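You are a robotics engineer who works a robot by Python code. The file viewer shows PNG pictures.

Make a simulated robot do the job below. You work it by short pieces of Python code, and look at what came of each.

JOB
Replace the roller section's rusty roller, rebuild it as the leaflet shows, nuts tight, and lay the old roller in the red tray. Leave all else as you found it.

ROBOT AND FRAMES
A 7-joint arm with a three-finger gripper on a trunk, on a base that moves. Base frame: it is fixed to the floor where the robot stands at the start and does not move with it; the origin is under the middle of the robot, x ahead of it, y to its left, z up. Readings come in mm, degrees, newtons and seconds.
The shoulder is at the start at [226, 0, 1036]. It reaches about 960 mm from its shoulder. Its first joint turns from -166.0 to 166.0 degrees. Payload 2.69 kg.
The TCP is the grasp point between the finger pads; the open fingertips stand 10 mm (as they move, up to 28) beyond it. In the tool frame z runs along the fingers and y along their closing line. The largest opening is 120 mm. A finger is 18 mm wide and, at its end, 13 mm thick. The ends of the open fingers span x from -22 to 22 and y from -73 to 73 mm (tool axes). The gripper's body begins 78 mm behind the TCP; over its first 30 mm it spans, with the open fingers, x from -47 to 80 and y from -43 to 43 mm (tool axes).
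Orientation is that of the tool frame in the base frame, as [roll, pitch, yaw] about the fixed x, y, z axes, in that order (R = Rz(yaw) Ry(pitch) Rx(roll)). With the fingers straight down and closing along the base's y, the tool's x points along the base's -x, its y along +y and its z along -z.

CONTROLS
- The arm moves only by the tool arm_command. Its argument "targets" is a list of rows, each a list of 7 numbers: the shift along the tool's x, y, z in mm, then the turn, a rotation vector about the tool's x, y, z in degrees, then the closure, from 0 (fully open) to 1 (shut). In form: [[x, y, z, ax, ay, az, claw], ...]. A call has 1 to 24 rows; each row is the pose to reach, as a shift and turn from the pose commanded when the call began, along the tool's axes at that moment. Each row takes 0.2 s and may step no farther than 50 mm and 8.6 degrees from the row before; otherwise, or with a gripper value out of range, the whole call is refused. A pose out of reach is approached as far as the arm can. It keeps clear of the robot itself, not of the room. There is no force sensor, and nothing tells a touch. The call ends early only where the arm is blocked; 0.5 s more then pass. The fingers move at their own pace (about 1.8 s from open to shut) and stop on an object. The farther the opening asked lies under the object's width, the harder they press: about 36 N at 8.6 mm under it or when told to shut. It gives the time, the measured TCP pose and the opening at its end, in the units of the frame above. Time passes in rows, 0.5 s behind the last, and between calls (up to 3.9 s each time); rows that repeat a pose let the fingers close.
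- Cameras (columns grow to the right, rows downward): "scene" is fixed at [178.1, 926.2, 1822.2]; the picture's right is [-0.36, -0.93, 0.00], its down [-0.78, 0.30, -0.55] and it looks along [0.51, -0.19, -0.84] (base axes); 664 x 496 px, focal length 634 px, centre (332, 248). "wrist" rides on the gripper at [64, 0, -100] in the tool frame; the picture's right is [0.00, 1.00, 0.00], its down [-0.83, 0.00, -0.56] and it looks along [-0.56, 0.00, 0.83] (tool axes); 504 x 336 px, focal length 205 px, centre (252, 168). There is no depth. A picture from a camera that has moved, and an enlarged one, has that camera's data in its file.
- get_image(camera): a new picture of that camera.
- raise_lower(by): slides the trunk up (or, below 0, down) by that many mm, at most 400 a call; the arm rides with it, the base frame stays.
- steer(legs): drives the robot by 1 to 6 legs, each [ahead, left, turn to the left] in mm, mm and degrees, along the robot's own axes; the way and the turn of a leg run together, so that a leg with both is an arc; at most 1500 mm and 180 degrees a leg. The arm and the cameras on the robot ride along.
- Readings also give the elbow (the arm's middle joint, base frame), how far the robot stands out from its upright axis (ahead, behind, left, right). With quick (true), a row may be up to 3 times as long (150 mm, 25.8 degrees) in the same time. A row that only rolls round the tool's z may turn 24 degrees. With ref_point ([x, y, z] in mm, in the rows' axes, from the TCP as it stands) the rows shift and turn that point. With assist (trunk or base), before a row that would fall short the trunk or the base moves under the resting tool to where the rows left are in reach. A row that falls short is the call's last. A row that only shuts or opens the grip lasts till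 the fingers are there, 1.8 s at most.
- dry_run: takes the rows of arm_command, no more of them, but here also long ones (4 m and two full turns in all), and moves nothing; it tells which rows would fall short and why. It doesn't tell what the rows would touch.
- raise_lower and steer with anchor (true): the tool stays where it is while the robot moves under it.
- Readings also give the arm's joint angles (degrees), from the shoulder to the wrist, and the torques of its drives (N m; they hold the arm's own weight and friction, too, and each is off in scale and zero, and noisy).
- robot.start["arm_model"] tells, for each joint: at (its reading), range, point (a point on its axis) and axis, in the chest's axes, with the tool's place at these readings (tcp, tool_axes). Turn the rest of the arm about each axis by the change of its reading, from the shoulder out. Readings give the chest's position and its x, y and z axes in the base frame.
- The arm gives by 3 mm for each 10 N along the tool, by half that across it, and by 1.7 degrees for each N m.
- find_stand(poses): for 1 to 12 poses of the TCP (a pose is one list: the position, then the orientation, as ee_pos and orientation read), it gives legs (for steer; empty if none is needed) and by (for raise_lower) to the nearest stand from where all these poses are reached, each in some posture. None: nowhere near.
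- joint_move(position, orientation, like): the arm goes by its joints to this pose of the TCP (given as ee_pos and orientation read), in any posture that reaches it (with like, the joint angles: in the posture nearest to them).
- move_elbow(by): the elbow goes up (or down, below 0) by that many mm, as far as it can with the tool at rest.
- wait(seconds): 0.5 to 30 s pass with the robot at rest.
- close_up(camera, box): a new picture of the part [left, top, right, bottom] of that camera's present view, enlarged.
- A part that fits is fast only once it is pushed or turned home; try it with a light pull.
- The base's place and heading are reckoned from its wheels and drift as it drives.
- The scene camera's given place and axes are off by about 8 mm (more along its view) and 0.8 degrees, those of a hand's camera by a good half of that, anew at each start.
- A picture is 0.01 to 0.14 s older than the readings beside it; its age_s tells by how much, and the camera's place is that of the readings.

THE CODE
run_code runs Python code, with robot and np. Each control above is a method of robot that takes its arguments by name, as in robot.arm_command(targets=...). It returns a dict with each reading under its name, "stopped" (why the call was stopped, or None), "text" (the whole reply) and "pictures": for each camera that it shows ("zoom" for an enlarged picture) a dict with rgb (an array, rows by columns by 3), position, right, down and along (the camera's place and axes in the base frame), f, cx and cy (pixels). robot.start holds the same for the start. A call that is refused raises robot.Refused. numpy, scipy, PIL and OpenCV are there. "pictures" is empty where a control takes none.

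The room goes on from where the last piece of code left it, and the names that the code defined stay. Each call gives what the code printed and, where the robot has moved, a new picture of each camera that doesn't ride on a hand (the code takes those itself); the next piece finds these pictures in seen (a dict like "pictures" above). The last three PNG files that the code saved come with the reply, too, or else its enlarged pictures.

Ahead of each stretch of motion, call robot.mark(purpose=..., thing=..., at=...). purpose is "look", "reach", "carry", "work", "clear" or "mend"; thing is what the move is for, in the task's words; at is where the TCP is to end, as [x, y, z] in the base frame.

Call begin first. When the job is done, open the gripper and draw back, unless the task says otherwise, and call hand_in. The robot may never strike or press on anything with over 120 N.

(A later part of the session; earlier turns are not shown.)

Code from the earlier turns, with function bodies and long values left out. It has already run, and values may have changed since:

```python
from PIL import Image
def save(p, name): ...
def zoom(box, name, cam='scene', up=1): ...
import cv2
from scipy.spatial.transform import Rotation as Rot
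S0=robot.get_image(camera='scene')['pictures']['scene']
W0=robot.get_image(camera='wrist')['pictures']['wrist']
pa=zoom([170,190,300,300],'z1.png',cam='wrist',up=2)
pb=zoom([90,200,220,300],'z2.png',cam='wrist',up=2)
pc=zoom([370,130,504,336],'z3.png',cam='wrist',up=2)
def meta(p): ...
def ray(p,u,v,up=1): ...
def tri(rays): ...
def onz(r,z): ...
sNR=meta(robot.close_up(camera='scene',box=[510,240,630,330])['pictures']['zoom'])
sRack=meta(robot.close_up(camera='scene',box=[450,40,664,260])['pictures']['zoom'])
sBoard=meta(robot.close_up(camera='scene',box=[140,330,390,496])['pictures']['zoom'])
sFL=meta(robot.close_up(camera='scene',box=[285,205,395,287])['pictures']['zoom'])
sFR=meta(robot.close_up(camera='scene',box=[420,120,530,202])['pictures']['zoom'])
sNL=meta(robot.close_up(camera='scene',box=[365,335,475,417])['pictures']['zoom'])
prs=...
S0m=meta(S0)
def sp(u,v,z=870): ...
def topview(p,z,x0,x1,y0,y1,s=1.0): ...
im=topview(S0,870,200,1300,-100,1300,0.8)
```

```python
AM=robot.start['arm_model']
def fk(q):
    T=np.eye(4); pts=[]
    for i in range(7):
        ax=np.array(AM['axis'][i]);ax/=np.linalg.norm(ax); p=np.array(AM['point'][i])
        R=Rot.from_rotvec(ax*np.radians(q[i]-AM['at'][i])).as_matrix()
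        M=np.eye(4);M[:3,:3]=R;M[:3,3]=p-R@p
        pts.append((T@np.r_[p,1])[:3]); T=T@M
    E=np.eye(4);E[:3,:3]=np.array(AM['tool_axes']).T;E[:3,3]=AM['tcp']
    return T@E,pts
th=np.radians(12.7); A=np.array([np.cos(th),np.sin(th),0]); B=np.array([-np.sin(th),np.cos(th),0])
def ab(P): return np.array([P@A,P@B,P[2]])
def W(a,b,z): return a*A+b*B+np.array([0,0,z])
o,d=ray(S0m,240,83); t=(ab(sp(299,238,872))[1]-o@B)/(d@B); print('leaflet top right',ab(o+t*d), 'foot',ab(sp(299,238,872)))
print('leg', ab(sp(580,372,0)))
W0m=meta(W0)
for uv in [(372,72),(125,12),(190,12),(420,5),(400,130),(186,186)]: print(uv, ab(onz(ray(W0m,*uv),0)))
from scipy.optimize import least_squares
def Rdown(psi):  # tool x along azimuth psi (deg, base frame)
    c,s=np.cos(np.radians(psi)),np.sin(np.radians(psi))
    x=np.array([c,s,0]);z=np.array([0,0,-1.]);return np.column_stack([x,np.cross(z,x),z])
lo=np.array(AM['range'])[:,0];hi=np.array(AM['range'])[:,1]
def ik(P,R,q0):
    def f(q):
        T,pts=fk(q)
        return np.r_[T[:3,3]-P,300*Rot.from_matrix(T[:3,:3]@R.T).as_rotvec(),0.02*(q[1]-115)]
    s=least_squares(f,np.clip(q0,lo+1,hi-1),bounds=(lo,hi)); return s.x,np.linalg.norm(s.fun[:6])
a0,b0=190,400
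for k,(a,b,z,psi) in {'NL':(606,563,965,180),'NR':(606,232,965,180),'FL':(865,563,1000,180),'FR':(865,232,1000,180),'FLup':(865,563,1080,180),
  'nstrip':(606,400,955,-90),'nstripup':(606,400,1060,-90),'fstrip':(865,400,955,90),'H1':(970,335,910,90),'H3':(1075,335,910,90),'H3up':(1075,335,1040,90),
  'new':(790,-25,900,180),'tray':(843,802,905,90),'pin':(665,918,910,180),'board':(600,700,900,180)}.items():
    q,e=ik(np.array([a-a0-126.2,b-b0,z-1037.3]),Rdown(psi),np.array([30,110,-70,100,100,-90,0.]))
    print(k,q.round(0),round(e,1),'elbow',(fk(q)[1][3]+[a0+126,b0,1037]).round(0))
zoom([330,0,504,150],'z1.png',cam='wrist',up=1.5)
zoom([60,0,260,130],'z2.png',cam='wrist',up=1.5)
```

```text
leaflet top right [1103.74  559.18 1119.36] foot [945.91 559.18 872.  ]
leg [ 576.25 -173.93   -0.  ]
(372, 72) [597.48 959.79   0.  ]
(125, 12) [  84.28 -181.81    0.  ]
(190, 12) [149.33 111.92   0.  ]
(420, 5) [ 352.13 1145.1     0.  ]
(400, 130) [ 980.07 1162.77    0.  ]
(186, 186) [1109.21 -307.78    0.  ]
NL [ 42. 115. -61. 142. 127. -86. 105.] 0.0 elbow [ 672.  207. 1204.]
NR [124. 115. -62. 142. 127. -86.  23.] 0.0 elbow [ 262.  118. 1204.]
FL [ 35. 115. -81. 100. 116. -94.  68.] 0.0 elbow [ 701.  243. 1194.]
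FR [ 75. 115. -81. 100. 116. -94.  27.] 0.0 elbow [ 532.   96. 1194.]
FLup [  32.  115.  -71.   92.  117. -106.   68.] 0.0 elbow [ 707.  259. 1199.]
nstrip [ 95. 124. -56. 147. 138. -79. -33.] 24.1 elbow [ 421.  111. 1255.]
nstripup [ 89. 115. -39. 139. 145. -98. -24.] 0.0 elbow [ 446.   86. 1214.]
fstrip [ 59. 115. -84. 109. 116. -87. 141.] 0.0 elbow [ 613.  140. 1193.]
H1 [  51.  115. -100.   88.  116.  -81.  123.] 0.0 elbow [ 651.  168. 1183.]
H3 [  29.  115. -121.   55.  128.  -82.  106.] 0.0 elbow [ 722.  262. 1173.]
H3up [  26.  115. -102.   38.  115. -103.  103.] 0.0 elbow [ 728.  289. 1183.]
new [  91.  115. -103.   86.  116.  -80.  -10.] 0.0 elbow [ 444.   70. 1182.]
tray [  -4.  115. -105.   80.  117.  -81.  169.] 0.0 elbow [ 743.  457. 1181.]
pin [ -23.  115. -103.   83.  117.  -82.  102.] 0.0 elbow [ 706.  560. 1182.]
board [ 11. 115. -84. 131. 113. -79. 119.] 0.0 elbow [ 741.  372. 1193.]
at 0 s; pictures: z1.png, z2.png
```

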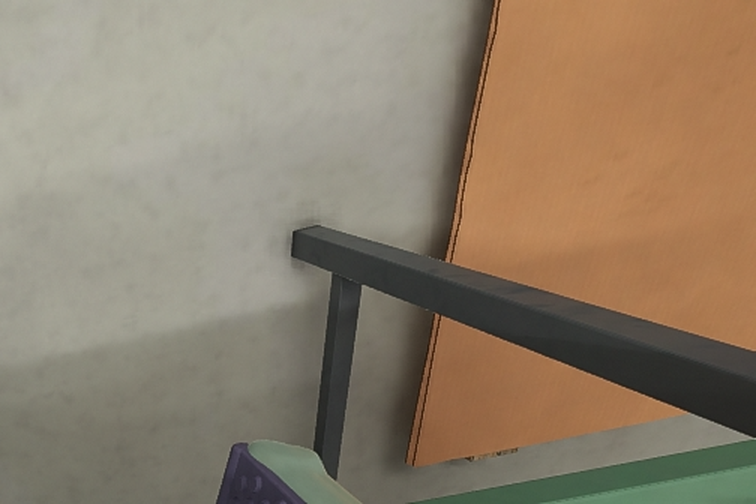

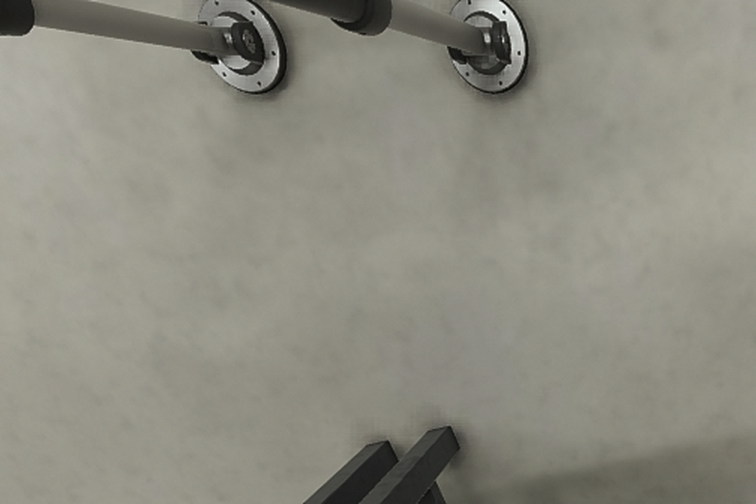

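```python
a0,b0=140,380
for k,(a,b,z,psi) in {'NL':(606,563,965,180),'NR':(606,232,965,180),'FLup':(865,563,1080,180),
  'nstrip':(606,400,950,-90),'fstrip':(865,400,1030,90),'H3':(1060,345,910,90),'H3up':(1060,345,950,90),
  'new':(790,-25,1000,180),'tray':(843,802,1000,90),'pin':(665,918,960,180)}.items():
    q,e=ik(np.array([a-a0-126.2,b-b0,z-1037.3]),Rdown(psi),np.array([30,110,-70,100,100,-90,0.]))
    print(k,q.round(0),round(e,1))
tgt=W(a0,b0,0)[:2]-np.array([-1.1,3.2]); t=np.radians(12.6)
V=np.array([[np.sin(t)/t,-(1-np.cos(t))/t],[(1-np.cos(t))/t,np.sin(t)/t]])
leg=np.linalg.solve(V,tgt); print(leg)
robot.mark(purpose='reach',thing='roller section',at=list(map(float,W(a0+260,b0+426,1089))))
r=robot.steer(legs=[[float(leg[0]),float(leg[1]),12.6]])
print(r['text'])
```

```text
NL [ 39. 115. -68. 135. 123. -87.  99.] 0.0
NR [111. 115. -66. 138. 124. -86.  31.] 0.0
FLup [  24.  115.  -76.   79.  113. -107.   62.] 0.0
nstrip [ 79. 115. -63. 145. 126. -84. -20.] 0.0
fstrip [ 49. 115. -79.  93. 116. -99. 138.] 0.0
H3 [  14.  115. -145.   38.  148.  -82.   97.] 0.0
H3up [  14.  115. -140.   33.  144.  -89.   97.] 0.0
new [ 83. 115. -92.  74. 115. -95.  -9.] 0.0
tray [ -12.  115. -100.   57.  116.  -96.  158.] 0.0
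pin [ -26.  115. -101.   68.  117.  -89.   92.] 0.0
[ 97.71 390.72]
time_s: 3.4
ee_pos: [212.5, 882.6, 1089.7]
orientation: [-179.8, -0.1, -167.6]
width: 120.0
joint angles: [-33.0, 107.0, -59.8, 99.6, 114.2, -115.2, 142.8]
joint torques: [0.25, 15.4, 8.61, -3.86, -0.02, -0.04, 0.12]
elbow: [488.7, 721.6, 1159.6]
trunk travel left (down, up): [-613.0, 0.0]
robot x, y, heading: [56.8, 412.4, 12.5]
stands out: [563.0, 306.0, 512.0, 306.0]
chest position: [175.4, 434.8, 1034.0]
chest axes: [[0.9765, 0.2157, -0.0001], [-0.2157, 0.9765, -0.0008], [-0.0001, 0.0008, 1.0]]
at 3 s; pictures: scene
```

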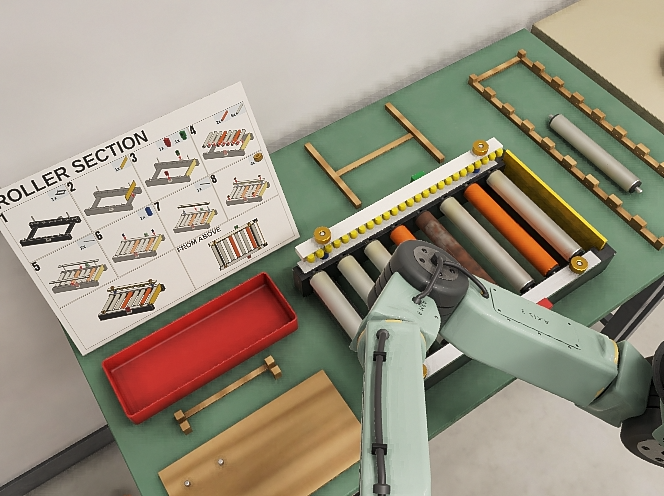

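```python
state={'r':r}
def pose_of(r):
    return np.array(r['ee_pos'],float), Rot.from_euler('xyz',r['orientation'],degrees=True).as_matrix()
def snap(cam='wrist'):
    r=robot.get_image(camera=cam); return r['pictures'][cam]
def mosaic(cam,box,k=4):
    # stitched enlarged picture of box, k times, as one pinhole picture
    w,h=(504,336) if cam=='wrist' else (664,496)
    base=snap(cam)
    tw,thh=w/k,h/k
    x0,y0,x1,y1=box
    out=np.zeros((int((y1-y0)*k),int((x1-x0)*k),3),np.uint8)
    m=meta(base); m['f']=base['f']*k; m['cx']=(base['cx']-x0)*k; m['cy']=(base['cy']-y0)*k
    nx=int(np.ceil((x1-x0)/(tw*0.95))); ny=int(np.ceil((y1-y0)/(thh*0.95)))
    for j in range(ny):
        for i in range(nx):
            l=min(max(0,x0+i*tw*0.95-1),w-tw); t=min(max(0,y0+j*thh*0.95-1),h-thh)
            z=robot.close_up(camera=cam,box=[float(l),float(t),float(l+tw),float(t+thh)])['pictures']['zoom']
            s=z['f']/m['f']
            M=np.array([[s,0,z['cx']-0.5+s*(0.5-m['cx'])],[0,s,z['cy']-0.5+s*(0.5-m['cy'])]])
            im=np.asarray(z['rgb']).astype(np.uint8)
            wv=cv2.warpAffine(im,M,(out.shape[1],out.shape[0]),flags=cv2.INTER_LINEAR|cv2.WARP_INVERSE_MAP,borderMode=cv2.BORDER_REPLICATE)
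            mk=cv2.warpAffine(np.ones(im.shape[:2],np.uint8),M,(out.shape[1],out.shape[0]),flags=cv2.INTER_NEAREST|cv2.WARP_INVERSE_MAP)
            out[mk>0]=wv[mk>0]
    m['rgb']=out; m['cam']=cam; m['box']=box; m['k']=k
    return m
import time
t0=time.time()
rr=robot.get_image(camera='wrist'); print(rr.keys()); print(rr['text'])
W1=mosaic('wrist',[0,100,504,336],k=3); print(time.time()-t0)
save(W1,'z1.png'); print({k:v for k,v in W1.items() if k!='rgb'})
print(meta(snap('scene')))
```

```text
dict_keys(['stopped', 'text', 'taken', 'pictures'])
taken
7.306883335113525
{'position': array([ 150.2,  869.3, 1188.4]), 'right': array([-0.22,  0.98, -0.  ]), 'down': array([0.81, 0.18, 0.56]), 'along': array([ 0.54,  0.12, -0.83]), 'f': 614.4000000000001, 'cx': 756.0, 'cy': 204.0, 'age_s': 0.034, 'cam': 'wrist', 'box': [0, 100, 504, 336], 'k': 3}
{'position': array([ 178.1,  926.2, 1822.2]), 'right': array([-0.36, -0.93,  0.  ]), 'down': array([-0.78,  0.3 , -0.55]), 'along': array([ 0.51, -0.19, -0.84]), 'f': 633.5, 'cx': 332.0, 'cy': 248.0, 'age_s': 0.113}
at 3 s; pictures: z1.png
```

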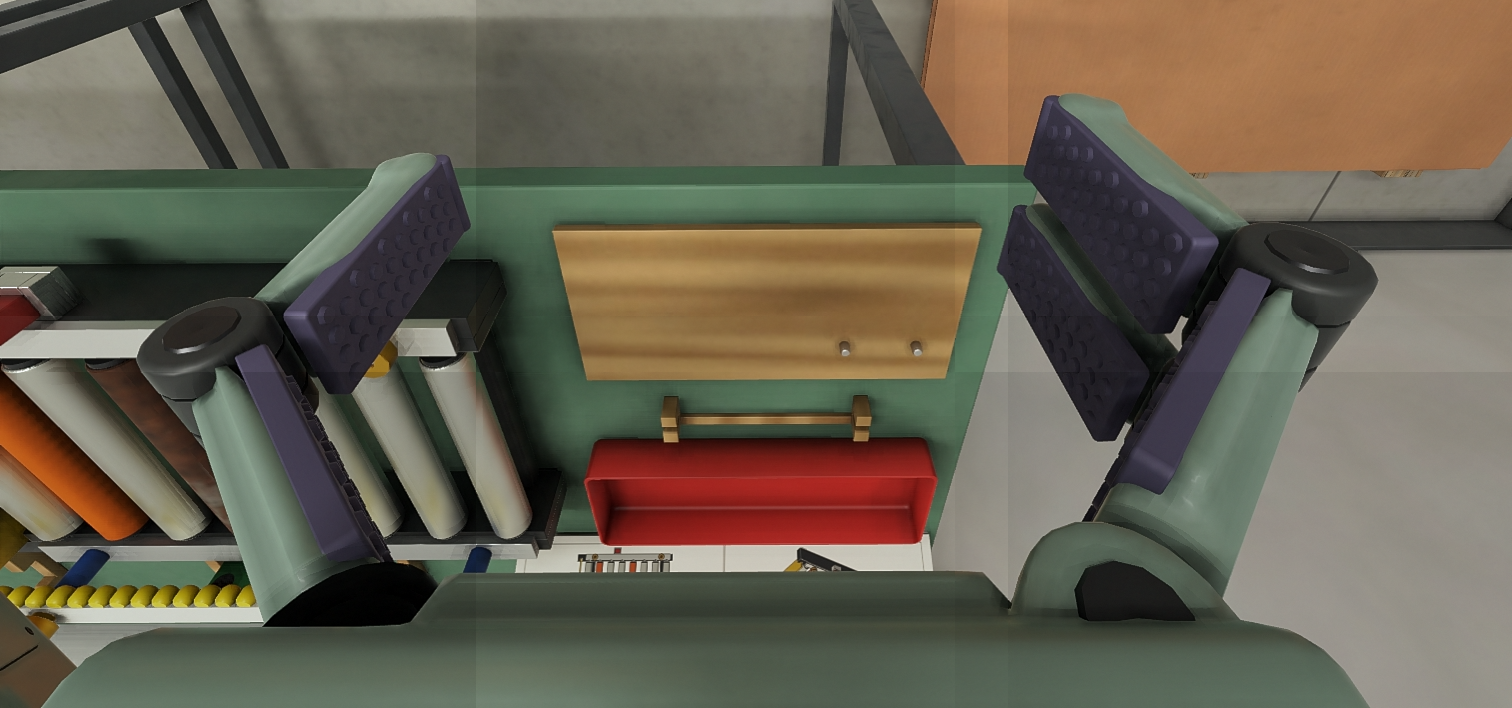

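```python
from scipy.spatial.transform import Slerp
from scipy.interpolate import CubicSpline
TH=12.7
def Rpsi(psi): return Rdown(psi+TH)
def psi_of(R): return (np.degrees(np.arctan2(R[1,0],R[0,0]))-TH)
P_,R_=pose_of(state['r'])
state.update(cmdP=P_.copy(),cmdR=R_.copy(),claw=0.0,psi=psi_of(R_)%360)
LOG=[]
def send(poses,claws,**kw):
    # poses: list of (P,R) commanded in base frame
    P0,R0=state['cmdP'],state['cmdR']; rows=[]; prev=np.zeros(3)
    for (P,R),c in zip(poses,claws):
        rv=np.degrees(Rot.from_matrix(R0.T@R).as_rotvec()); n=np.linalg.norm(rv)
        if n>1e-6:
            cands=[rv,rv*(1-360/n),rv*(1+360/n)]; rv=min(cands,key=lambda v:np.linalg.norm(v-prev))
        elif np.linalg.norm(prev)>180: rv=prev/np.linalg.norm(prev)*360
        prev=rv
        rows.append([float(x) for x in np.r_[R0.T@(P-P0),rv,c]])
    if kw.pop('dry',False): return robot.dry_run(targets=rows)
    r=robot.arm_command(targets=rows,**kw)
    state['r']=r; state['cmdP'],state['cmdR']=poses[-1][0].copy(),poses[-1][1].copy(); state['claw']=claws[-1]
    report(r); return r
def report(r):
    P,R=pose_of(r); e=P-state['cmdP']; er=np.degrees(Rot.from_matrix(R@state['cmdR'].T).as_rotvec())
    LOG.append(r)
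    print('t',r['time_s'],'ab',ab(P),'psi %.1f'%(psi_of(R)%360),'err',ab(e),'rot',ab(er),'w',r['width'],'stop',r['stopped']); print('   q',r['joint angles'],'tq',r['joint torques'],'trunk',r['trunk travel left (down, up)'])
    if r['stopped'] or 'short' in r['text']: print(r['text'])
def plan(wps,v=45,w=8.2,rad=25,ease=True,n=None):
    # wps: [(P,psi)], from the commanded pose; corners rounded; returns poses
    pts=[np.r_[state['cmdP'],state['psi']]]+[np.r_[p,s] for p,s in wps]
    dense=[pts[0]]
    for i in range(1,len(pts)):
        if i<len(pts)-1:
            l0=np.linalg.norm((pts[i]-pts[i-1])[:3]);l1=np.linalg.norm((pts[i+1]-pts[i])[:3])
            r_=rad[i-1] if hasattr(rad,'__len__') else rad
            a_=pts[i]+(pts[i-1]-pts[i])*min(.5,r_/max(l0,1e-6)); b_=pts[i]+(pts[i+1]-pts[i])*min(.5,r_/max(l1,1e-6))
            s=dense[-1]
            dense+= [s+(a_-s)*t for t in np.linspace(0,1,40)[1:]]
            dense+= [(1-t)**2*a_+2*t*(1-t)*pts[i]+t*t*b_ for t in np.linspace(0,1,20)[1:]]
        else:
            s=dense[-1]; dense+=[s+(pts[i]-s)*t for t in np.linspace(0,1,40)[1:]]
    D=np.array(dense); dd=np.diff(D,axis=0)
    c=np.r_[0,np.cumsum(np.maximum(np.linalg.norm(dd[:,:3],axis=1)/v,np.abs(dd[:,3])/w)+1e-9)]
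    L=c[-1]
    N=n or max(1,int(np.ceil(L+(1.0 if ease and L>1 else 0))))
    wt=np.ones(N)
    if ease and N>=3: wt[0]=.55;wt[-1]=.45
    s=np.cumsum(wt)/wt.sum()*L
    Q=np.column_stack([np.interp(s,c,D[:,k]) for k in range(4)])
    return Q
def go(wps,claw=None,cl_at=0.0,hold=0,dry=False,**kw):
    Q=plan(wps,**kw); N=len(Q)
    c0=state['claw']; claws=[c0 if (claw is None or i<cl_at*N) else claw for i in range(N)]
    poses=[(q[:3],Rpsi(q[3])) for q in Q]+[(Q[-1,:3],Rpsi(Q[-1,3]))]*hold; claws+=[claws[-1] if claw is None else claw]*hold
    if dry: print(send(poses[:24],claws[:24],dry=True)['text']); return
    for i in range(0,len(poses),24):
        r=send(poses[i:i+24],claws[i:i+24])
        if r['stopped']: break
    state['psi']=float(Q[-1,3]); return r
SC={}
SC['board']=mosaic('scene',[140,340,380,496],k=4)
SC['far']=mosaic('scene',[285,90,530,290],k=6)
SC['right']=mosaic('scene',[500,90,664,330],k=6)
W1r=state['r']
print(state['psi'])
go([(W(600,590,1075),135)],claw=0.55,dry=True)
robot.mark(purpose='reach',thing='near left nut',at=list(map(float,W(600,590,1075))))
r=go([(W(600,590,1075),135)],claw=0.55)
W2=mosaic('wrist',[0,0,504,300],k=3); W2['r']=r; save(W2,'z1.png')
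```

```text
179.70000000000002
every row is in reach
t 6.2 ab [ 599.79  590.48 1074.3 ] psi 134.9 err [-0.21  0.48 -0.7 ] rot [-0.07 -0.21 -0.1 ] w 53.8 stop None
   q [27.0, 111.0, -53.5, 121.2, 128.3, -106.9, 151.9] tq [0.29, 11.31, 6.7, -6.18, -0.05, 0.07, 0.15] trunk [-613.0, 0.0]
at 6 s; pictures: scene, z1.png
```

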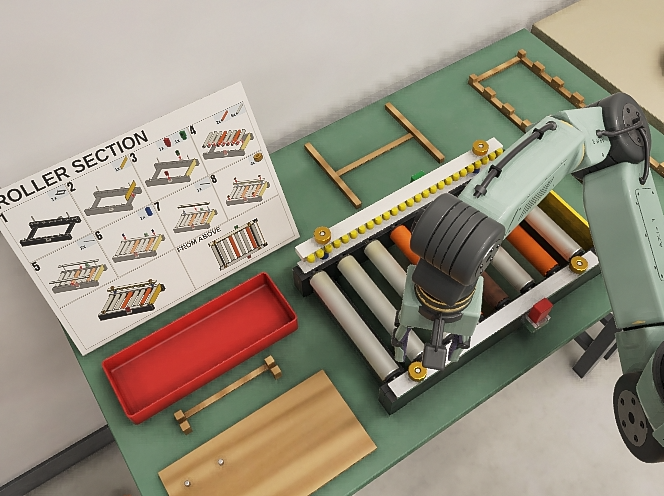

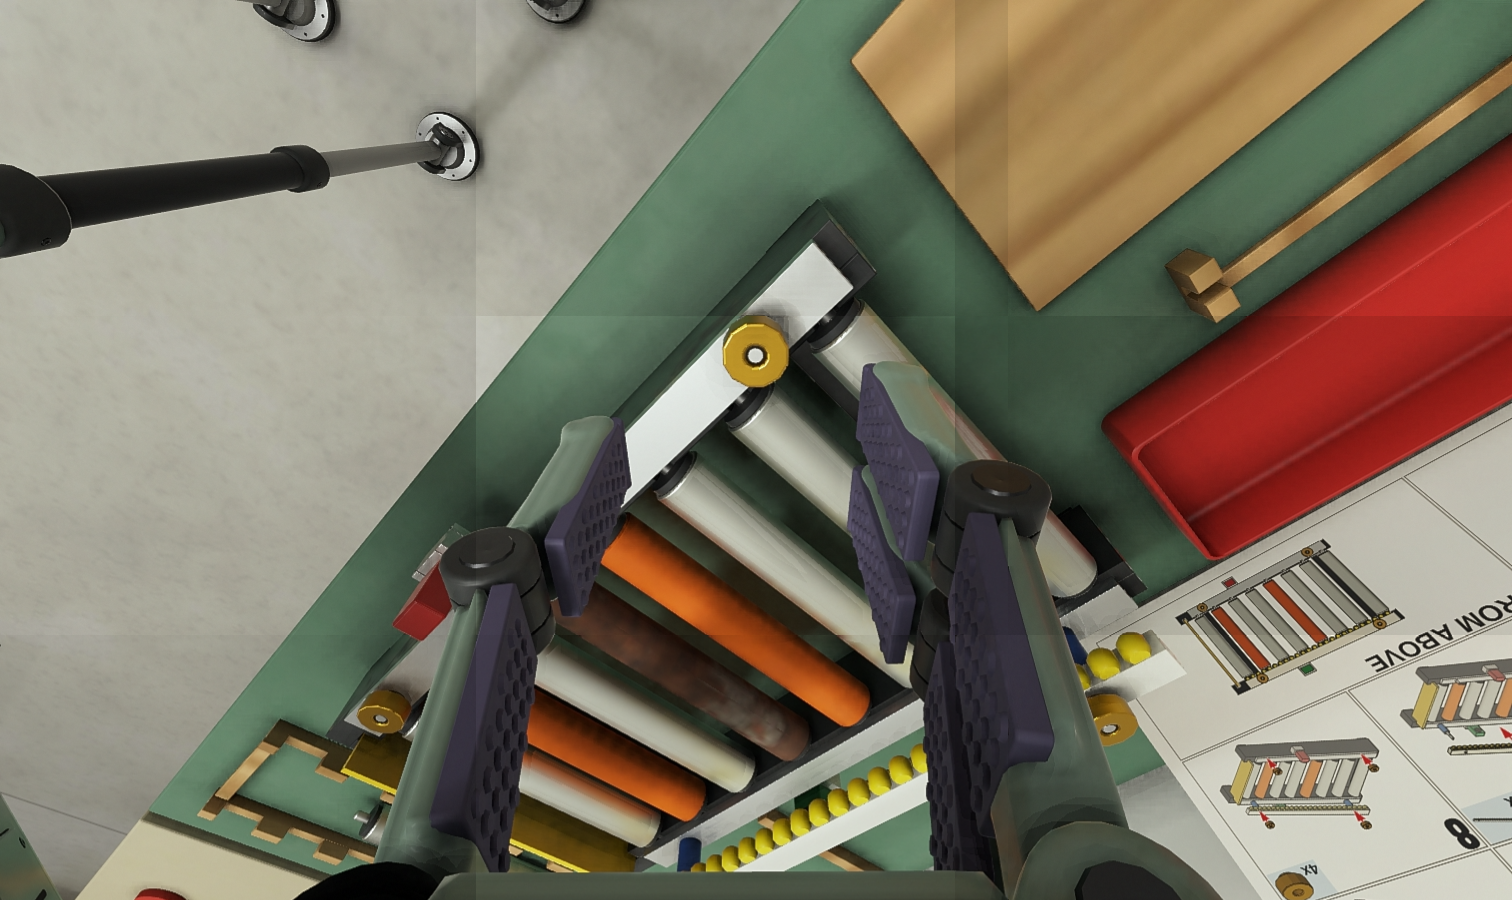

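```python
OBS=[]  # (name, cam, meta, u, v, sigma_px)
def add(p,cam,d,up=1,sig=1.0):
    m={k:p[k] for k in('position','right','down','along','f','cx','cy')}
    for k,(u,v) in d.items(): OBS.append((k,cam,m,u/up,v/up,sig))
add(sNL,'scene',{'sNL':(510,344),'nsLo':(314,603),'nsLi':(219,476),'nrLo':(259,657),'nrLi':(146,504)},1.6,1.2)
add(sNR,'scene',{'sNR':(614,206),'nsRo':(806,184),'nsRi':(710,94),'nrRo':(941,105)},1.6,1.2)
add(sFL,'scene',{'sFL':(361,278),'gLb':(99,410),'gLf':(178,512),'fsLo':(118,563),'fsLi':(192,661)},1.6,1.2)
add(sFR,'scene',{'sFR':(588,251),'gRb':(713,169),'gRf':(802,251),'fsRi':(749,422)},1.6,1.2)
add(sBoard,'scene',{'bFR':(777,257),'bNR':(1006,587),'bFL':(78,694),'pin1':(342,648),'pin2':(200,738)},1.6,1.0)
def crops(p,pts,name,hw=25,k=6,cols=5):
    tiles=[]
    for nm,(u,v) in pts.items():
        M=np.array([[1/k,0,u-hw-0.5+0.5/k],[0,1/k,v-hw-0.5+0.5/k]])
        t=cv2.warpAffine(p['rgb'],M,(2*hw*k,2*hw*k),flags=cv2.INTER_CUBIC|cv2.WARP_INVERSE_MAP)
        c=hw*k
        for a_,b_ in (((c-30,c),(c-8,c)),((c+8,c),(c+30,c)),((c,c-30),(c,c-8)),((c,c+8),(c,c+30))): cv2.line(t,a_,b_,(255,0,255),1)
        cv2.putText(t,nm,(3,14),0,.5,(0,255,255)); t[:,-1]=0;t[-1]=0; tiles.append(t)
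    while len(tiles)%cols: tiles.append(np.zeros_like(tiles[0]))
    Image.fromarray(np.vstack([np.hstack(tiles[i:i+cols]) for i in range(0,len(tiles),cols)])).save(name)
d1={'bNR':(553,231),'bNL':(981,228),'bFR':(587,379),'bFL':(946,377),'pin1':(845,351),'pin2':(917,351),'nsLo':(447,328),'nsLi':(456,356)}
d2={'sNL':(755,355.5),'sNR':(381,718),'sFL':(1110,729),'nsLo':(814,243),'nsLi':(853,288),'bNR':(853,62),'bFR':(1038,309),'gLb':(1186,673),'gLf':(1153,631),'nrLi':(876,271)}
crops(W1,d1,'z1.png',hw=18,cols=4); crops(W2,d2,'z2.png',hw=18)
```

```text
at 6 s; pictures: z1.png, z2.png
```

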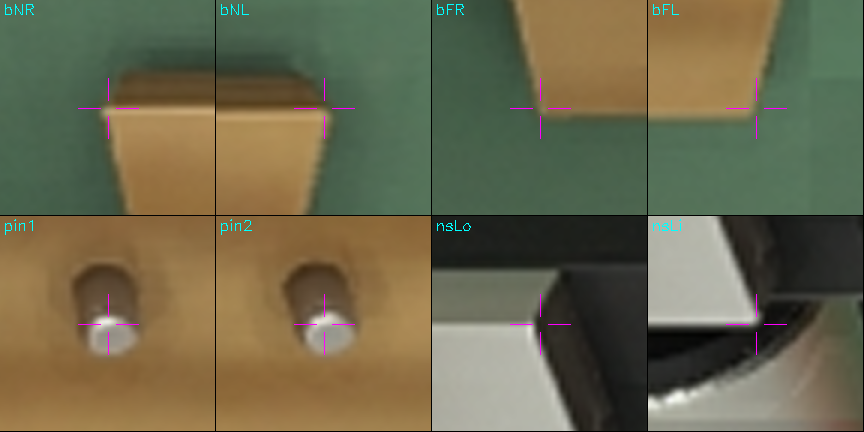

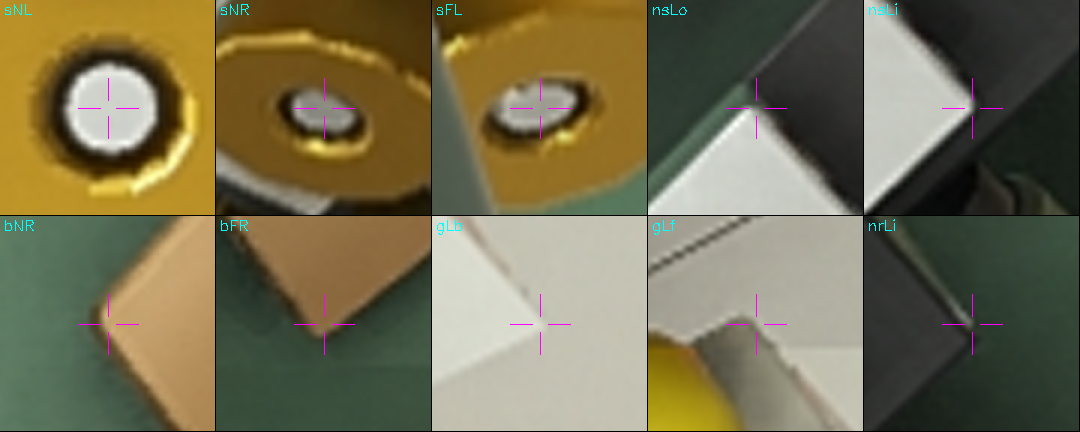

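```python
add(W1,'wrist',{'bNR':(552,231.3),'bNL':(982,228.5),'bFR':(587,380),'bFL':(945.5,378.3),'pin1':(845.7,353),'pin2':(917.8,353),'nsLo':(445.7,328),'nsLi':(456.5,356)},1,0.7)
add(W2,'wrist',{'sNL':(755.6,355.5),'sNR':(381,718.3),'sFL':(1109,728.7),'nsLo':(813.3,242.3),'nsLi':(853.4,287.6),'bNR':(852,61.5),'bFR':(1037.5,311.3),'gLb':(1186.7,673.3),'nrLi':(876,271.5)},1,0.7)
CAL={'scene':np.zeros(6),'wrist':np.zeros(6)}
def camT(m,dl):
    R=np.column_stack([m['right'],m['down'],m['along']]); U,_,Vt=np.linalg.svd(R); R=U@Vt
    return np.array(m['position'])+R@dl[:3], R@Rot.from_rotvec(np.radians(dl[3:])).as_matrix()
def proj(m,X,cam=None,dl=None):
    o,R=camT(m,CAL[cam or m['cam']] if dl is None else dl); c=(np.atleast_2d(X)-o)@R
    return np.squeeze(np.column_stack([m['cx']+m['f']*c[:,0]/c[:,2],m['cy']+m['f']*c[:,1]/c[:,2]]))
def cray(m,u,v,cam=None,up=1):
    o,R=camT(m,CAL[cam or m['cam']]); d=R@np.array([(u/up-m['cx'])/m['f'],(v/up-m['cy'])/m['f'],1]); return o,d/np.linalg.norm(d)
SAMEZ=[['sNL','sNR'],['sFL','sFR'],['nsLo','nsLi','nsRo','nsRi','fsLo','fsLi','fsRi'],['nrLo','nrLi','nrRo'],['gLb','gLf','gRb','gRf'],['bFR','bNR','bFL','bNL'],['pin1','pin2']]
RECT=[('sNL','sNR','sFR','sFL'),('bNR','bNL','bFL','bFR')]
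PT={}
def ba(verbose=True,extra=None):
    names=sorted({o[0] for o in OBS}); idx={n:i for i,n in enumerate(names)}
    views={}
    for o in OBS:
        if o[1]=='wrist': views.setdefault(tuple(np.round(o[2]['position'],1))+tuple(np.round(o[2]['right'],3)),len(views))
    def vid(o): return views[tuple(np.round(o[2]['position'],1))+tuple(np.round(o[2]['right'],3))]
    X0=[]
    for n in names:
        if n in PT: X0.append(PT[n]); continue
        rs=[cray(o[2],o[3],o[4],o[1]) for o in OBS if o[0]==n]
        X0.append(tri(rs)[0] if len(rs)>1 else onz(rs[0],940))
    nv=len(views); x0=np.r_[CAL['scene'],CAL['wrist'],np.zeros(6*nv),np.ravel(X0)]
    base=[camT(o[2],np.zeros(6)) for o in OBS]; vi=[vid(o) if o[1]=='wrist' else -1 for o in OBS]
    O=np.array([b[0] for b in base]);RR=np.array([b[1] for b in base]); pi=np.array([idx[o[0]] for o in OBS]); vi=np.array(vi)
    F=np.array([[o[2]['f'],o[2]['cx'],o[2]['cy'],o[3],o[4],o[5]] for o in OBS])
    def res(x):
        X=x[12+6*nv:].reshape(-1,3); Vn=x[12:12+6*nv].reshape(-1,6)
        dl=np.where((vi>=0)[:,None],x[6:12]+Vn[np.maximum(vi,0)],x[:6])
        c=np.einsum('ni,nij->nj',X[pi]-O,RR)-dl[:,:3]
        c=Rot.from_rotvec(np.radians(dl[:,3:])).inv().apply(c)
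        e=np.column_stack([F[:,1]+F[:,0]*c[:,0]/c[:,2]-F[:,3],F[:,2]+F[:,0]*c[:,1]/c[:,2]-F[:,4]])/F[:,5:6]
        out=[e.ravel(),x[:6]/[15,15,15,1,1,1],x[6:12]/[3,3,3,.4,.4,.4],(Vn/[.3,.3,.3,.08,.08,.08]).ravel()]
        for g in SAMEZ:
            z=np.array([X[idx[n],2] for n in g if n in idx])
            if len(z)>1: out.append((z-z.mean())/0.15)
        for q in RECT:
            p=[X[idx[n],:2] for n in q]; out.append((p[0]+p[2]-p[1]-p[3])/0.2); out.append([(np.linalg.norm(p[0]-p[2])-np.linalg.norm(p[1]-p[3]))/0.2])
        if extra: out.append(extra(x,X,idx))
        return np.concatenate(out)
    s=least_squares(res,x0,loss='soft_l1',f_scale=2.0)
    x=s.x; CAL['scene']=x[:6].copy();CAL['wrist']=x[6:12].copy()
    sd=np.sqrt(np.diag(np.linalg.pinv(s.jac.T@s.jac)))
    for n in names: PT[n]=x[12+6*nv+3*idx[n]:][:3].copy()
    if verbose:
        print('scene',x[:6],sd[:6]);print('wrist',x[6:12],sd[6:12]);print('views',x[12:12+6*nv].reshape(-1,6))
        e=s.fun[:2*len(OBS)].reshape(-1,2); print('rms',np.sqrt((e**2).mean()),[(o[0],o[1],e[i].round(1)) for i,o in enumerate(OBS) if np.abs(e[i]).max()>2])
        for n in names: print(n,ab(PT[n]),sd[12+6*nv+3*idx[n]:][:3])
ba()
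```

```text
scene [-6.33  5.19 10.21 -0.09 -0.71  0.69] [5.53 5.26 6.53 0.28 0.32 0.33]
wrist [ 1.71 -3.37 -2.72  0.17 -0.12  0.52] [2.89 2.79 3.15 0.17 0.23 0.32]
views [[-0.04 -0.04 -0.02  0.01 -0.02  0.04]
 [ 0.05  0.01 -0.01 -0.    0.02 -0.02]]
rms 0.27648419579873346 []
bFL [725.22 966.69 854.01] [5.21 5.56 4.71]
bFR [724.13 677.91 854.  ] [4.52 3.65 4.71]
bNL [576.67 967.26 854.  ] [4.16 5.1  4.71]
bNR [575.61 678.47 854.02] [3.22 2.94 4.71]
fsLi [859.72 622.04 914.13] [5.8  4.14 4.44]
fsLo [883.52 622.06 914.13] [6.06 4.27 4.44]
fsRi [858.14 203.22 914.13] [6.3  5.05 4.44]
gLb [884.48 621.66 960.95] [5.71 4.27 4.11]
gLf [860.12 621.58 960.95] [5.47 4.14 4.12]
gRb [883.23 202.15 960.95] [6.26 5.04 4.12]
gRf [858.67 202.34 960.95] [6.01 4.91 4.12]
nrLi [633.58 633.23 907.75] [3.62 2.95 4.83]
nrLo [604.67 633.29 907.75] [3.39 2.84 4.83]
nrRo [603.3  165.12 907.75] [4.08 4.45 4.83]
nsLi [629.64 622.94 914.14] [3.54 2.87 4.44]
nsLo [605.17 623.07 914.12] [3.32 2.75 4.44]
nsRi [627.94 204.05 914.13] [4.08 3.95 4.44]
nsRo [603.66 204.12 914.13] [3.88 3.86 4.44]
pin1 [685.01 882.63 863.33] [4.61 4.76 4.77]
pin2 [685.58 937.13 863.33] [4.78 5.18 4.77]
sFL [872.88 576.78 976.58] [5.59 4.07 4.07]
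sFR [871.71 246.29 976.58] [5.99 4.74 4.08]
sNL [617.7  577.68 928.35] [3.38 2.66 4.52]
sNR [616.53 247.19 928.35] [3.86 3.79 4.52]
at 6 s; pictures: none, as the robot has not moved
```

```python
W1['r']=W1r
def toolpt(Wv,x):
    P,R=pose_of(Wv['r']); return P+np.atleast_2d(x)@R.T
tips=np.array([[9,-60,10],[-9,-60,10],[22,60,10],[4,60,10],[-4,60,10],[-22,60,10.]])
print(proj(W1,toolpt(W1,tips),dl=np.zeros(6))); print(proj(W1,toolpt(W1,tips)))
print(meta(W1)['position']-toolpt(W1,[64,0,-100]))
P,R=pose_of(W1r); print(R.T@(W1['position']-P), R.T@W1['along'], R.T@W1['down'],R.T@W1['right'])
P,R=pose_of(W2['r']); print(R.T@(W2['position']-P), R.T@W2['along'], R.T@W2['down'],R.T@W2['right'])
crops(W1,{'s':(440,190),'d1':(1050,140),'d2':(1020,235)},'z1.png',hw=60,k=4,cols=3)
crops(W2,{'s':(615,455),'d1':(875,400),'d2':(860,500)},'z2.png',hw=60,k=4,cols=3)
```

```text
[[ 446.41  127.24]
 [ 469.66  203.58]
 [1076.51   66.83]
 [1050.05  152.09]
 [1039.62  185.72]
 [1018.6   253.46]]
[[ 445.99  150.54]
 [ 469.4   223.63]
 [1060.45   86.82]
 [1036.69  168.84]
 [1027.29  201.28]
 [1008.3   266.82]]
[[ 0.11  0.06 -1.41]]
[ 63.87   0.04 -98.59] [-0.56  0.01  0.83] [-0.83  0.   -0.56] [ 0.01  1.   -0.  ]
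[ 63.56   1.78 -98.92] [-0.56  0.    0.83] [-0.83  0.01 -0.56] [0.01 1.   0.  ]
at 6 s; pictures: z1.png, z2.png
```

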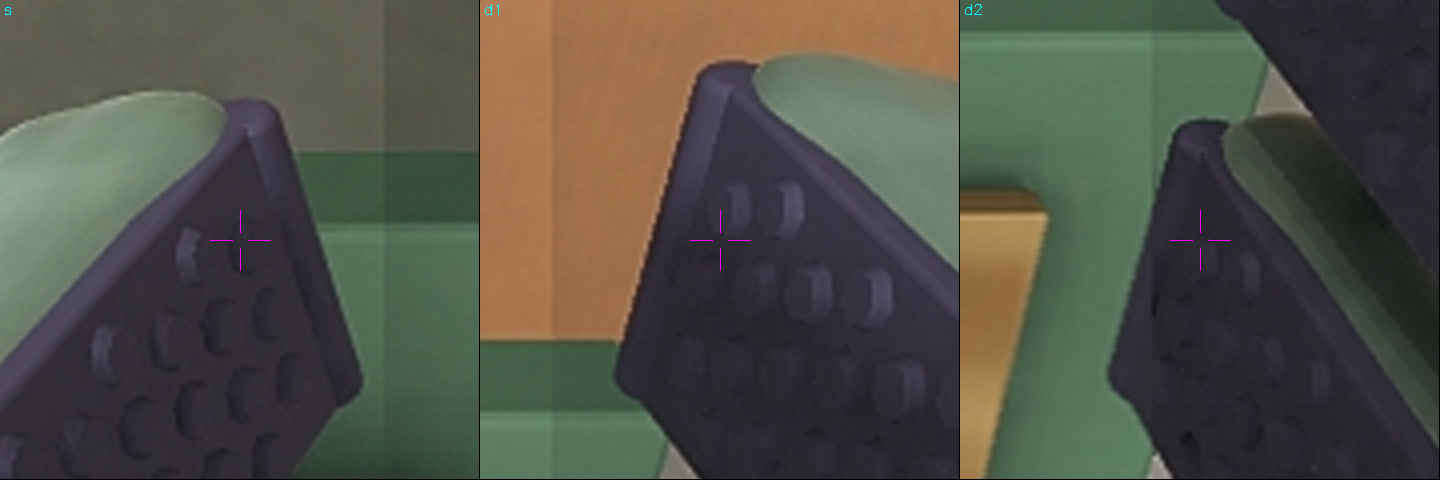

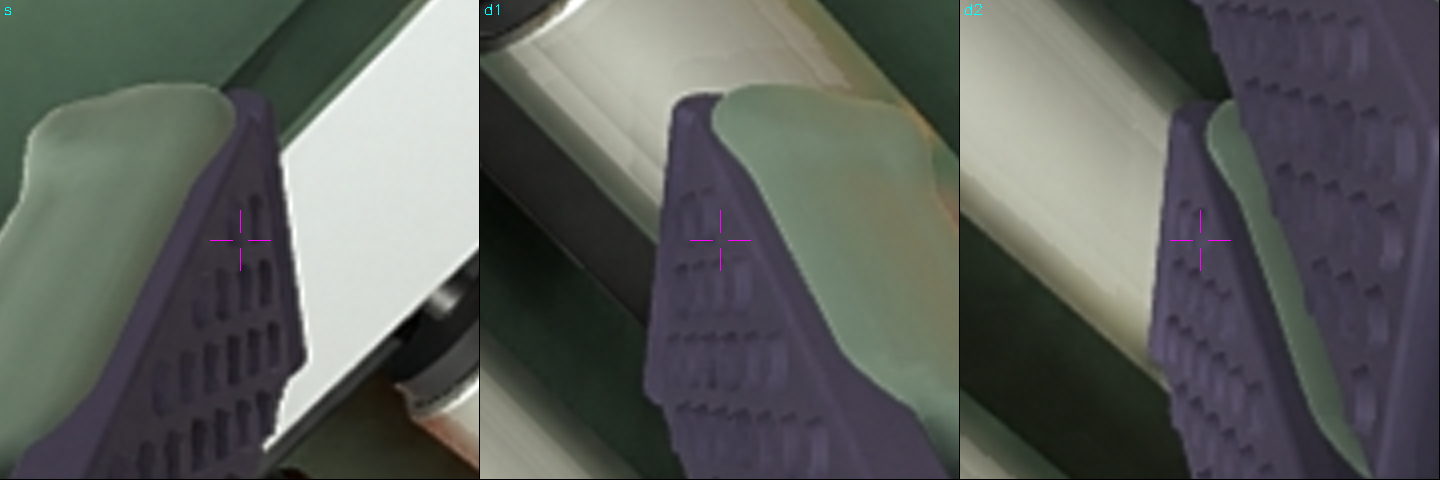

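```python
np.set_printoptions(precision=4)
p=snap('wrist'); print(meta(p)); print(meta(W2)); print(W2['r']['text'])
for Wv in (W1,W2):
    P,R=pose_of(Wv['r']); Rc=np.column_stack([Wv['right'],Wv['down'],Wv['along']]); print(R.T@Rc)
    r=Wv['r']; T,_=fk(r['joint angles']); C=np.array(r['chest axes']).T
    print('fk',np.array(r['chest position'])+C@T[:3,3],'read',P, np.degrees(Rot.from_matrix(C@T[:3,:3]@R.T).as_rotvec()))
np.set_printoptions(precision=2)
```

```text
{'position': array([ 402.2,  743.5, 1173. ]), 'right': array([0.5312, 0.8472, 0.0001]), 'down': array([ 0.703 , -0.4409,  0.558 ]), 'along': array([ 0.4728, -0.2964, -0.8299]), 'f': 204.8, 'cx': 252.0, 'cy': 168.0, 'age_s': 0.044}
{'position': array([ 402.2,  743.5, 1173. ]), 'right': array([0.5312, 0.8472, 0.0001]), 'down': array([ 0.703 , -0.4409,  0.558 ]), 'along': array([ 0.4728, -0.2964, -0.8299]), 'f': 614.4000000000001, 'cx': 756.0, 'cy': 504.0, 'age_s': 0.044, 'cam': 'wrist', 'box': [0, 0, 504, 300], 'k': 3, 'r': {'stopped': None, 'text': "time_s: 6.2\nee_pos: [455.3, 707.9, 1074.3]\norientation: [179.9, 0.2, 147.6]\nwidth: 53.8\njoint angles: [27.0, 111.0, -53.5, 121.2, 128.3, -106.9, 151.9]\njoint torques: [0.29, 11.31, 6.7, -6.18, -0.05, 0.07, 0.15]\nelbow: [595.4, 402.5, 1185.0]\njoints allow a turn about the tool's z of: [30.0, -330.0]\ntrunk travel left (down, up): [-613.0, 0.0]\nrobot x, y, heading: [49.3, 408.9, 12.3]\nstands out: [606.0, 306.0, 306.0, 306.0]\nchest position: [175.9, 434.1, 1035.8]\nchest axes: [[0.9765, 0.2155, 0.0], [-0.2155, 0.9765, 0.0], [0.0, 0.0, 1.0]]", 'time_s': 6.2, 'ee_pos': [455.3, 707.9, 1074.3], 'orientation': [179.9, 0.2, 147.6], 'width': 53.8, 'joint angles': [27.0, 111.0, -53.5, 121.2, 128.3, -106.9, 151.9], 'joint torques': [0.29, 11.31, 6.7, -6.18, -0.05,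 0.07, 0.15], 'elbow': [595.4, 402.5, 1185.0], "joints allow a turn about the tool's z of": [30.0, -330.0], 'trunk travel left (down, up)': [-613.0, 0.0], 'robot x, y, heading': [49.3, 408.9, 12.3], 'stands out': [606.0, 306.0, 306.0, 306.0], 'chest position': [175.9, 434.1, 1035.8], 'chest axes': [[0.9765, 0.2155, 0.0], [-0.2155, 0.9765, 0.0], [0.0, 0.0, 1.0]], 'pictures': {}}}
time_s: 6.2
ee_pos: [455.3, 707.9, 1074.3]
orientation: [179.9, 0.2, 147.6]
width: 53.8
joint angles: [27.0, 111.0, -53.5, 121.2, 128.3, -106.9, 151.9]
joint torques: [0.29, 11.31, 6.7, -6.18, -0.05, 0.07, 0.15]
elbow: [595.4, 402.5, 1185.0]
joints allow a turn about the tool's z of: [30.0, -330.0]
trunk travel left (down, up): [-613.0, 0.0]
robot x, y, heading: [49.3, 408.9, 12.3]
stands out: [606.0, 306.0, 306.0, 306.0]
chest position: [175.9, 434.1, 1035.8]
chest axes: [[0.9765, 0.2155, 0.0], [-0.2155, 0.9765, 0.0], [0.0, 0.0, 1.0]]
[[ 0.0061 -0.8309 -0.5565]
 [ 1.      0.0036  0.0057]
 [-0.0028 -0.5565  0.8309]]
fk [ 212.4652  882.6154 1086.6672] read [ 212.5  882.6 1089.7] [ 0.026  -0.0098 -0.0075]
[[ 0.0054 -0.8318 -0.5551]
 [ 0.9999  0.0054  0.0016]
 [ 0.0016 -0.5551  0.8318]]
fk [ 456.4381  708.3707 1074.1134] read [ 455.3  707.9 1074.3] [-0.0142  0.1188  0.0096]
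at 6 s; pictures: none, as the robot has not moved
```

```python
aa=np.arcsin(0.5565)
RC=np.column_stack([[0,1,0],[-np.cos(aa),0,-np.sin(aa)],[-np.sin(aa),0,np.cos(aa)]]); PC=np.array([64,0,-100.])
def orth(R):
    U,_,Vt=np.linalg.svd(R); return U@Vt
def fuse(Wv,cmd=None,wc=1.0):
    P1,R1=pose_of(Wv['r'])
    if 'raw' not in Wv: Wv['raw']={k:np.array(Wv[k]) for k in('position','right','down','along')}
    w=Wv['raw']; R2=orth(np.column_stack([w['right'],w['down'],w['along']]))@RC.T; P2=w['position']-R2@PC
    Ps=[P1,P2];Rs=[R1,R2];ws=[1,1]
    if cmd is not None: Ps.append(cmd[0]);Rs.append(cmd[1]);ws.append(wc)
    ws=np.array(ws,float)/sum(ws)
    P=sum(a*b for a,b in zip(ws,Ps));R=orth(sum(a*b for a,b in zip(ws,Rs)))
    Wv['P'],Wv['R'],Wv['Pc'],Wv['Rc']=P,R,P2,R2; Rc=R@RC
    Wv['position']=P+R@PC;Wv['right'],Wv['down'],Wv['along']=Rc.T
    return Wv
fuse(W1); fuse(W2,(state['cmdP'],state['cmdR']))
OBS=[o for o in OBS if o[1]=='scene']
add(W1,'wrist',{'bNR':(552,231.3),'bNL':(982,228.5),'bFR':(587,380),'bFL':(945.5,378.3),'pin1':(845.7,353),'pin2':(917.8,353),'nsLo':(445.7,328),'nsLi':(456.5,356)},1,0.6)
add(W2,'wrist',{'sNL':(755.6,355.5),'sNR':(381,718.3),'sFL':(1109,728.7),'nsLo':(813.3,242.3),'nsLi':(853.4,287.6),'bNR':(852,61.5),'bFR':(1037.5,311.3),'gLb':(1186.7,673.3),'nrLi':(876,271.5)},1,0.6)
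def tcam(Wv): return {'position':PC,'right':RC[:,0],'down':RC[:,1],'along':RC[:,2],'f':Wv['f'],'cx':Wv['cx'],'cy':Wv['cy'],'cam':'wrist'}
f1=np.array([[459.7,191],[1033.8,136.5],[1005,238.5]]); f2=np.array([[626.6,452.5],[859.8,402],[850,499.5]])
def fres(dl,e,z2):
    return np.r_[(proj(tcam(W1),np.array([[0,-60-e,10],[13,60+e,10],[-13,60+e,10]]),dl=dl)-f1).ravel(),(proj(tcam(W2),np.array([[0,-26.9-e,z2],[13,26.9+e,z2],[-13,26.9+e,z2]]),dl=dl)-f2).ravel()]
s=least_squares(lambda x:np.r_[fres(x[:6],x[6],x[7])/1.5,x[:6]/[3,3,3,.4,.4,.4],x[6]/1.0],np.r_[np.zeros(7),25]); print(s.x,s.fun)
FE=s.x[6:]
import inspect
def fextra(x,X,idx):
    return fres(x[6:12],*FE)/4.0
ba(extra=fextra)
```

```text
[ 3.19 -4.75 -4.73  0.16  0.16  0.03 -0.01 26.48] [-0.28 -0.34  0.24 -0.25  0.15  0.16  0.37  0.41 -0.16  0.22 -0.22 -0.34  1.06 -1.58 -1.58  0.4   0.39  0.08 -0.01]
scene [-6.06  6.48  6.48 -0.06 -0.84  0.54] [4.59 4.1  3.3  0.26 0.28 0.18]
wrist [ 3.33 -4.91 -4.6   0.1   0.09  0.23] [0.56 0.53 1.   0.15 0.16 0.16]
views [[-0.03 -0.03 -0.01  0.   -0.01  0.05]
 [ 0.04  0.01 -0.    0.    0.01 -0.03]]
rms 0.29962920834184975 []
bFL [723.32 969.53 855.4 ] [2.05 1.67 1.79]
bFR [723.32 680.36 855.4 ] [1.72 0.93 1.8 ]
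bNL [574.47 969.54 855.39] [1.48 1.66 1.79]
bNR [574.5  680.36 855.41] [1.1  0.75 1.79]
fsLi [859.2  624.83 915.63] [2.38 1.17 1.7 ]
fsLo [883.05 624.92 915.63] [2.54 1.22 1.7 ]
fsRi [859.03 205.41 915.63] [2.86 3.06 1.7 ]
gLb [883.77 624.6  962.87] [2.14 1.17 1.58]
gLf [859.37 624.47 962.87] [2.   1.15 1.59]
gRb [883.94 204.69 962.87] [2.73 3.   1.59]
gRf [859.34 204.82 962.87] [2.58 2.95 1.59]
nrLi [632.61 635.32 909.23] [1.29 0.69 2.5 ]
nrLo [603.71 635.28 909.23] [1.23 0.78 2.51]
nrRo [603.92 166.55 909.23] [1.87 3.29 2.51]
nsLi [628.77 625.   915.64] [1.14 0.67 1.69]
nsLo [604.23 625.05 915.63] [1.04 0.64 1.69]
nsRi [628.46 205.6  915.63] [1.68 2.68 1.7 ]
nsRo [604.15 205.6  915.63] [1.6  2.66 1.7 ]
pin1 [683.39 885.18 864.68] [1.8  1.33 2.01]
pin2 [683.77 939.77 864.68] [1.87 1.56 2.01]
sFL [872.29 579.67 978.51] [2.13 1.16 1.6 ]
sFR [872.23 248.84 978.52] [2.5  2.72 1.61]
sNL [616.89 579.72 930.05] [1.09 0.71 2.09]
sNR [616.83 248.89 930.05] [1.66 2.66 2.1 ]
at 6 s; pictures: none, as the robot has not moved
```

```python
def circ(c,r,axis='z',n=48):
    t=np.linspace(0,2*np.pi,n+1)
    if axis=='z': return np.array([W(c[0]+r*np.cos(x),c[1]+r*np.sin(x),c[2]) for x in t])
    if axis=='a': return np.array([W(c[0],c[1]+r*np.cos(x),c[2]+r*np.sin(x)) for x in t])
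    if axis=='b': return np.array([W(c[0]+r*np.cos(x),c[1],c[2]+r*np.sin(x)) for x in t])
def line(*ps): return np.array([W(*p) for p in ps])
def overlay(p,curves,name=None,box=None,k=1,col=(255,0,255)):
    im=p['rgb']; x0=y0=0
    if box is not None: x0,y0,x1,y1=map(int,box); x0=max(x0,0);y0=max(y0,0); im=im[y0:y1,x0:x1]
    im=cv2.resize(np.ascontiguousarray(im),None,fx=k,fy=k,interpolation=cv2.INTER_CUBIC)
    for c in curves:
        uv=(np.atleast_2d(proj(p,c))-[x0,y0])*k-0.5
        if np.abs(uv).max()>1e5: continue
        if len(uv)==1: cv2.circle(im,tuple(np.round(uv[0]*16).astype(int)),32,col,1,cv2.LINE_AA,4)
        else: cv2.polylines(im,[np.round(uv*16).astype(np.int32)],False,col,1,cv2.LINE_AA,4)
    if name: Image.fromarray(im).save(name)
    return im
SNL=mosaic('scene',[370,335,470,417],k=6)
cv=[circ((616.9,579.7,931.5),14),circ((616.9,579.7,916),14)]
for i in range(8):
    b=414.3+(3.5-i)*55.1
    cv+=[circ((641,b,904),16.5,'a'),circ((848,b,904),16.5,'a')]
overlay(SNL,cv,'z1.png',k=2); overlay(W2,cv,'z2.png',box=[600,180,1000,560],k=3)
overlay(SC['far'],cv+[circ((872.3,579.7,979.5),14),circ((872.3,579.7,963.5),14)],'z3.png',box=[0,500,900,1200],k=1.4)
```

```text
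at 6 s; pictures: z1.png, z2.png, z3.png
```

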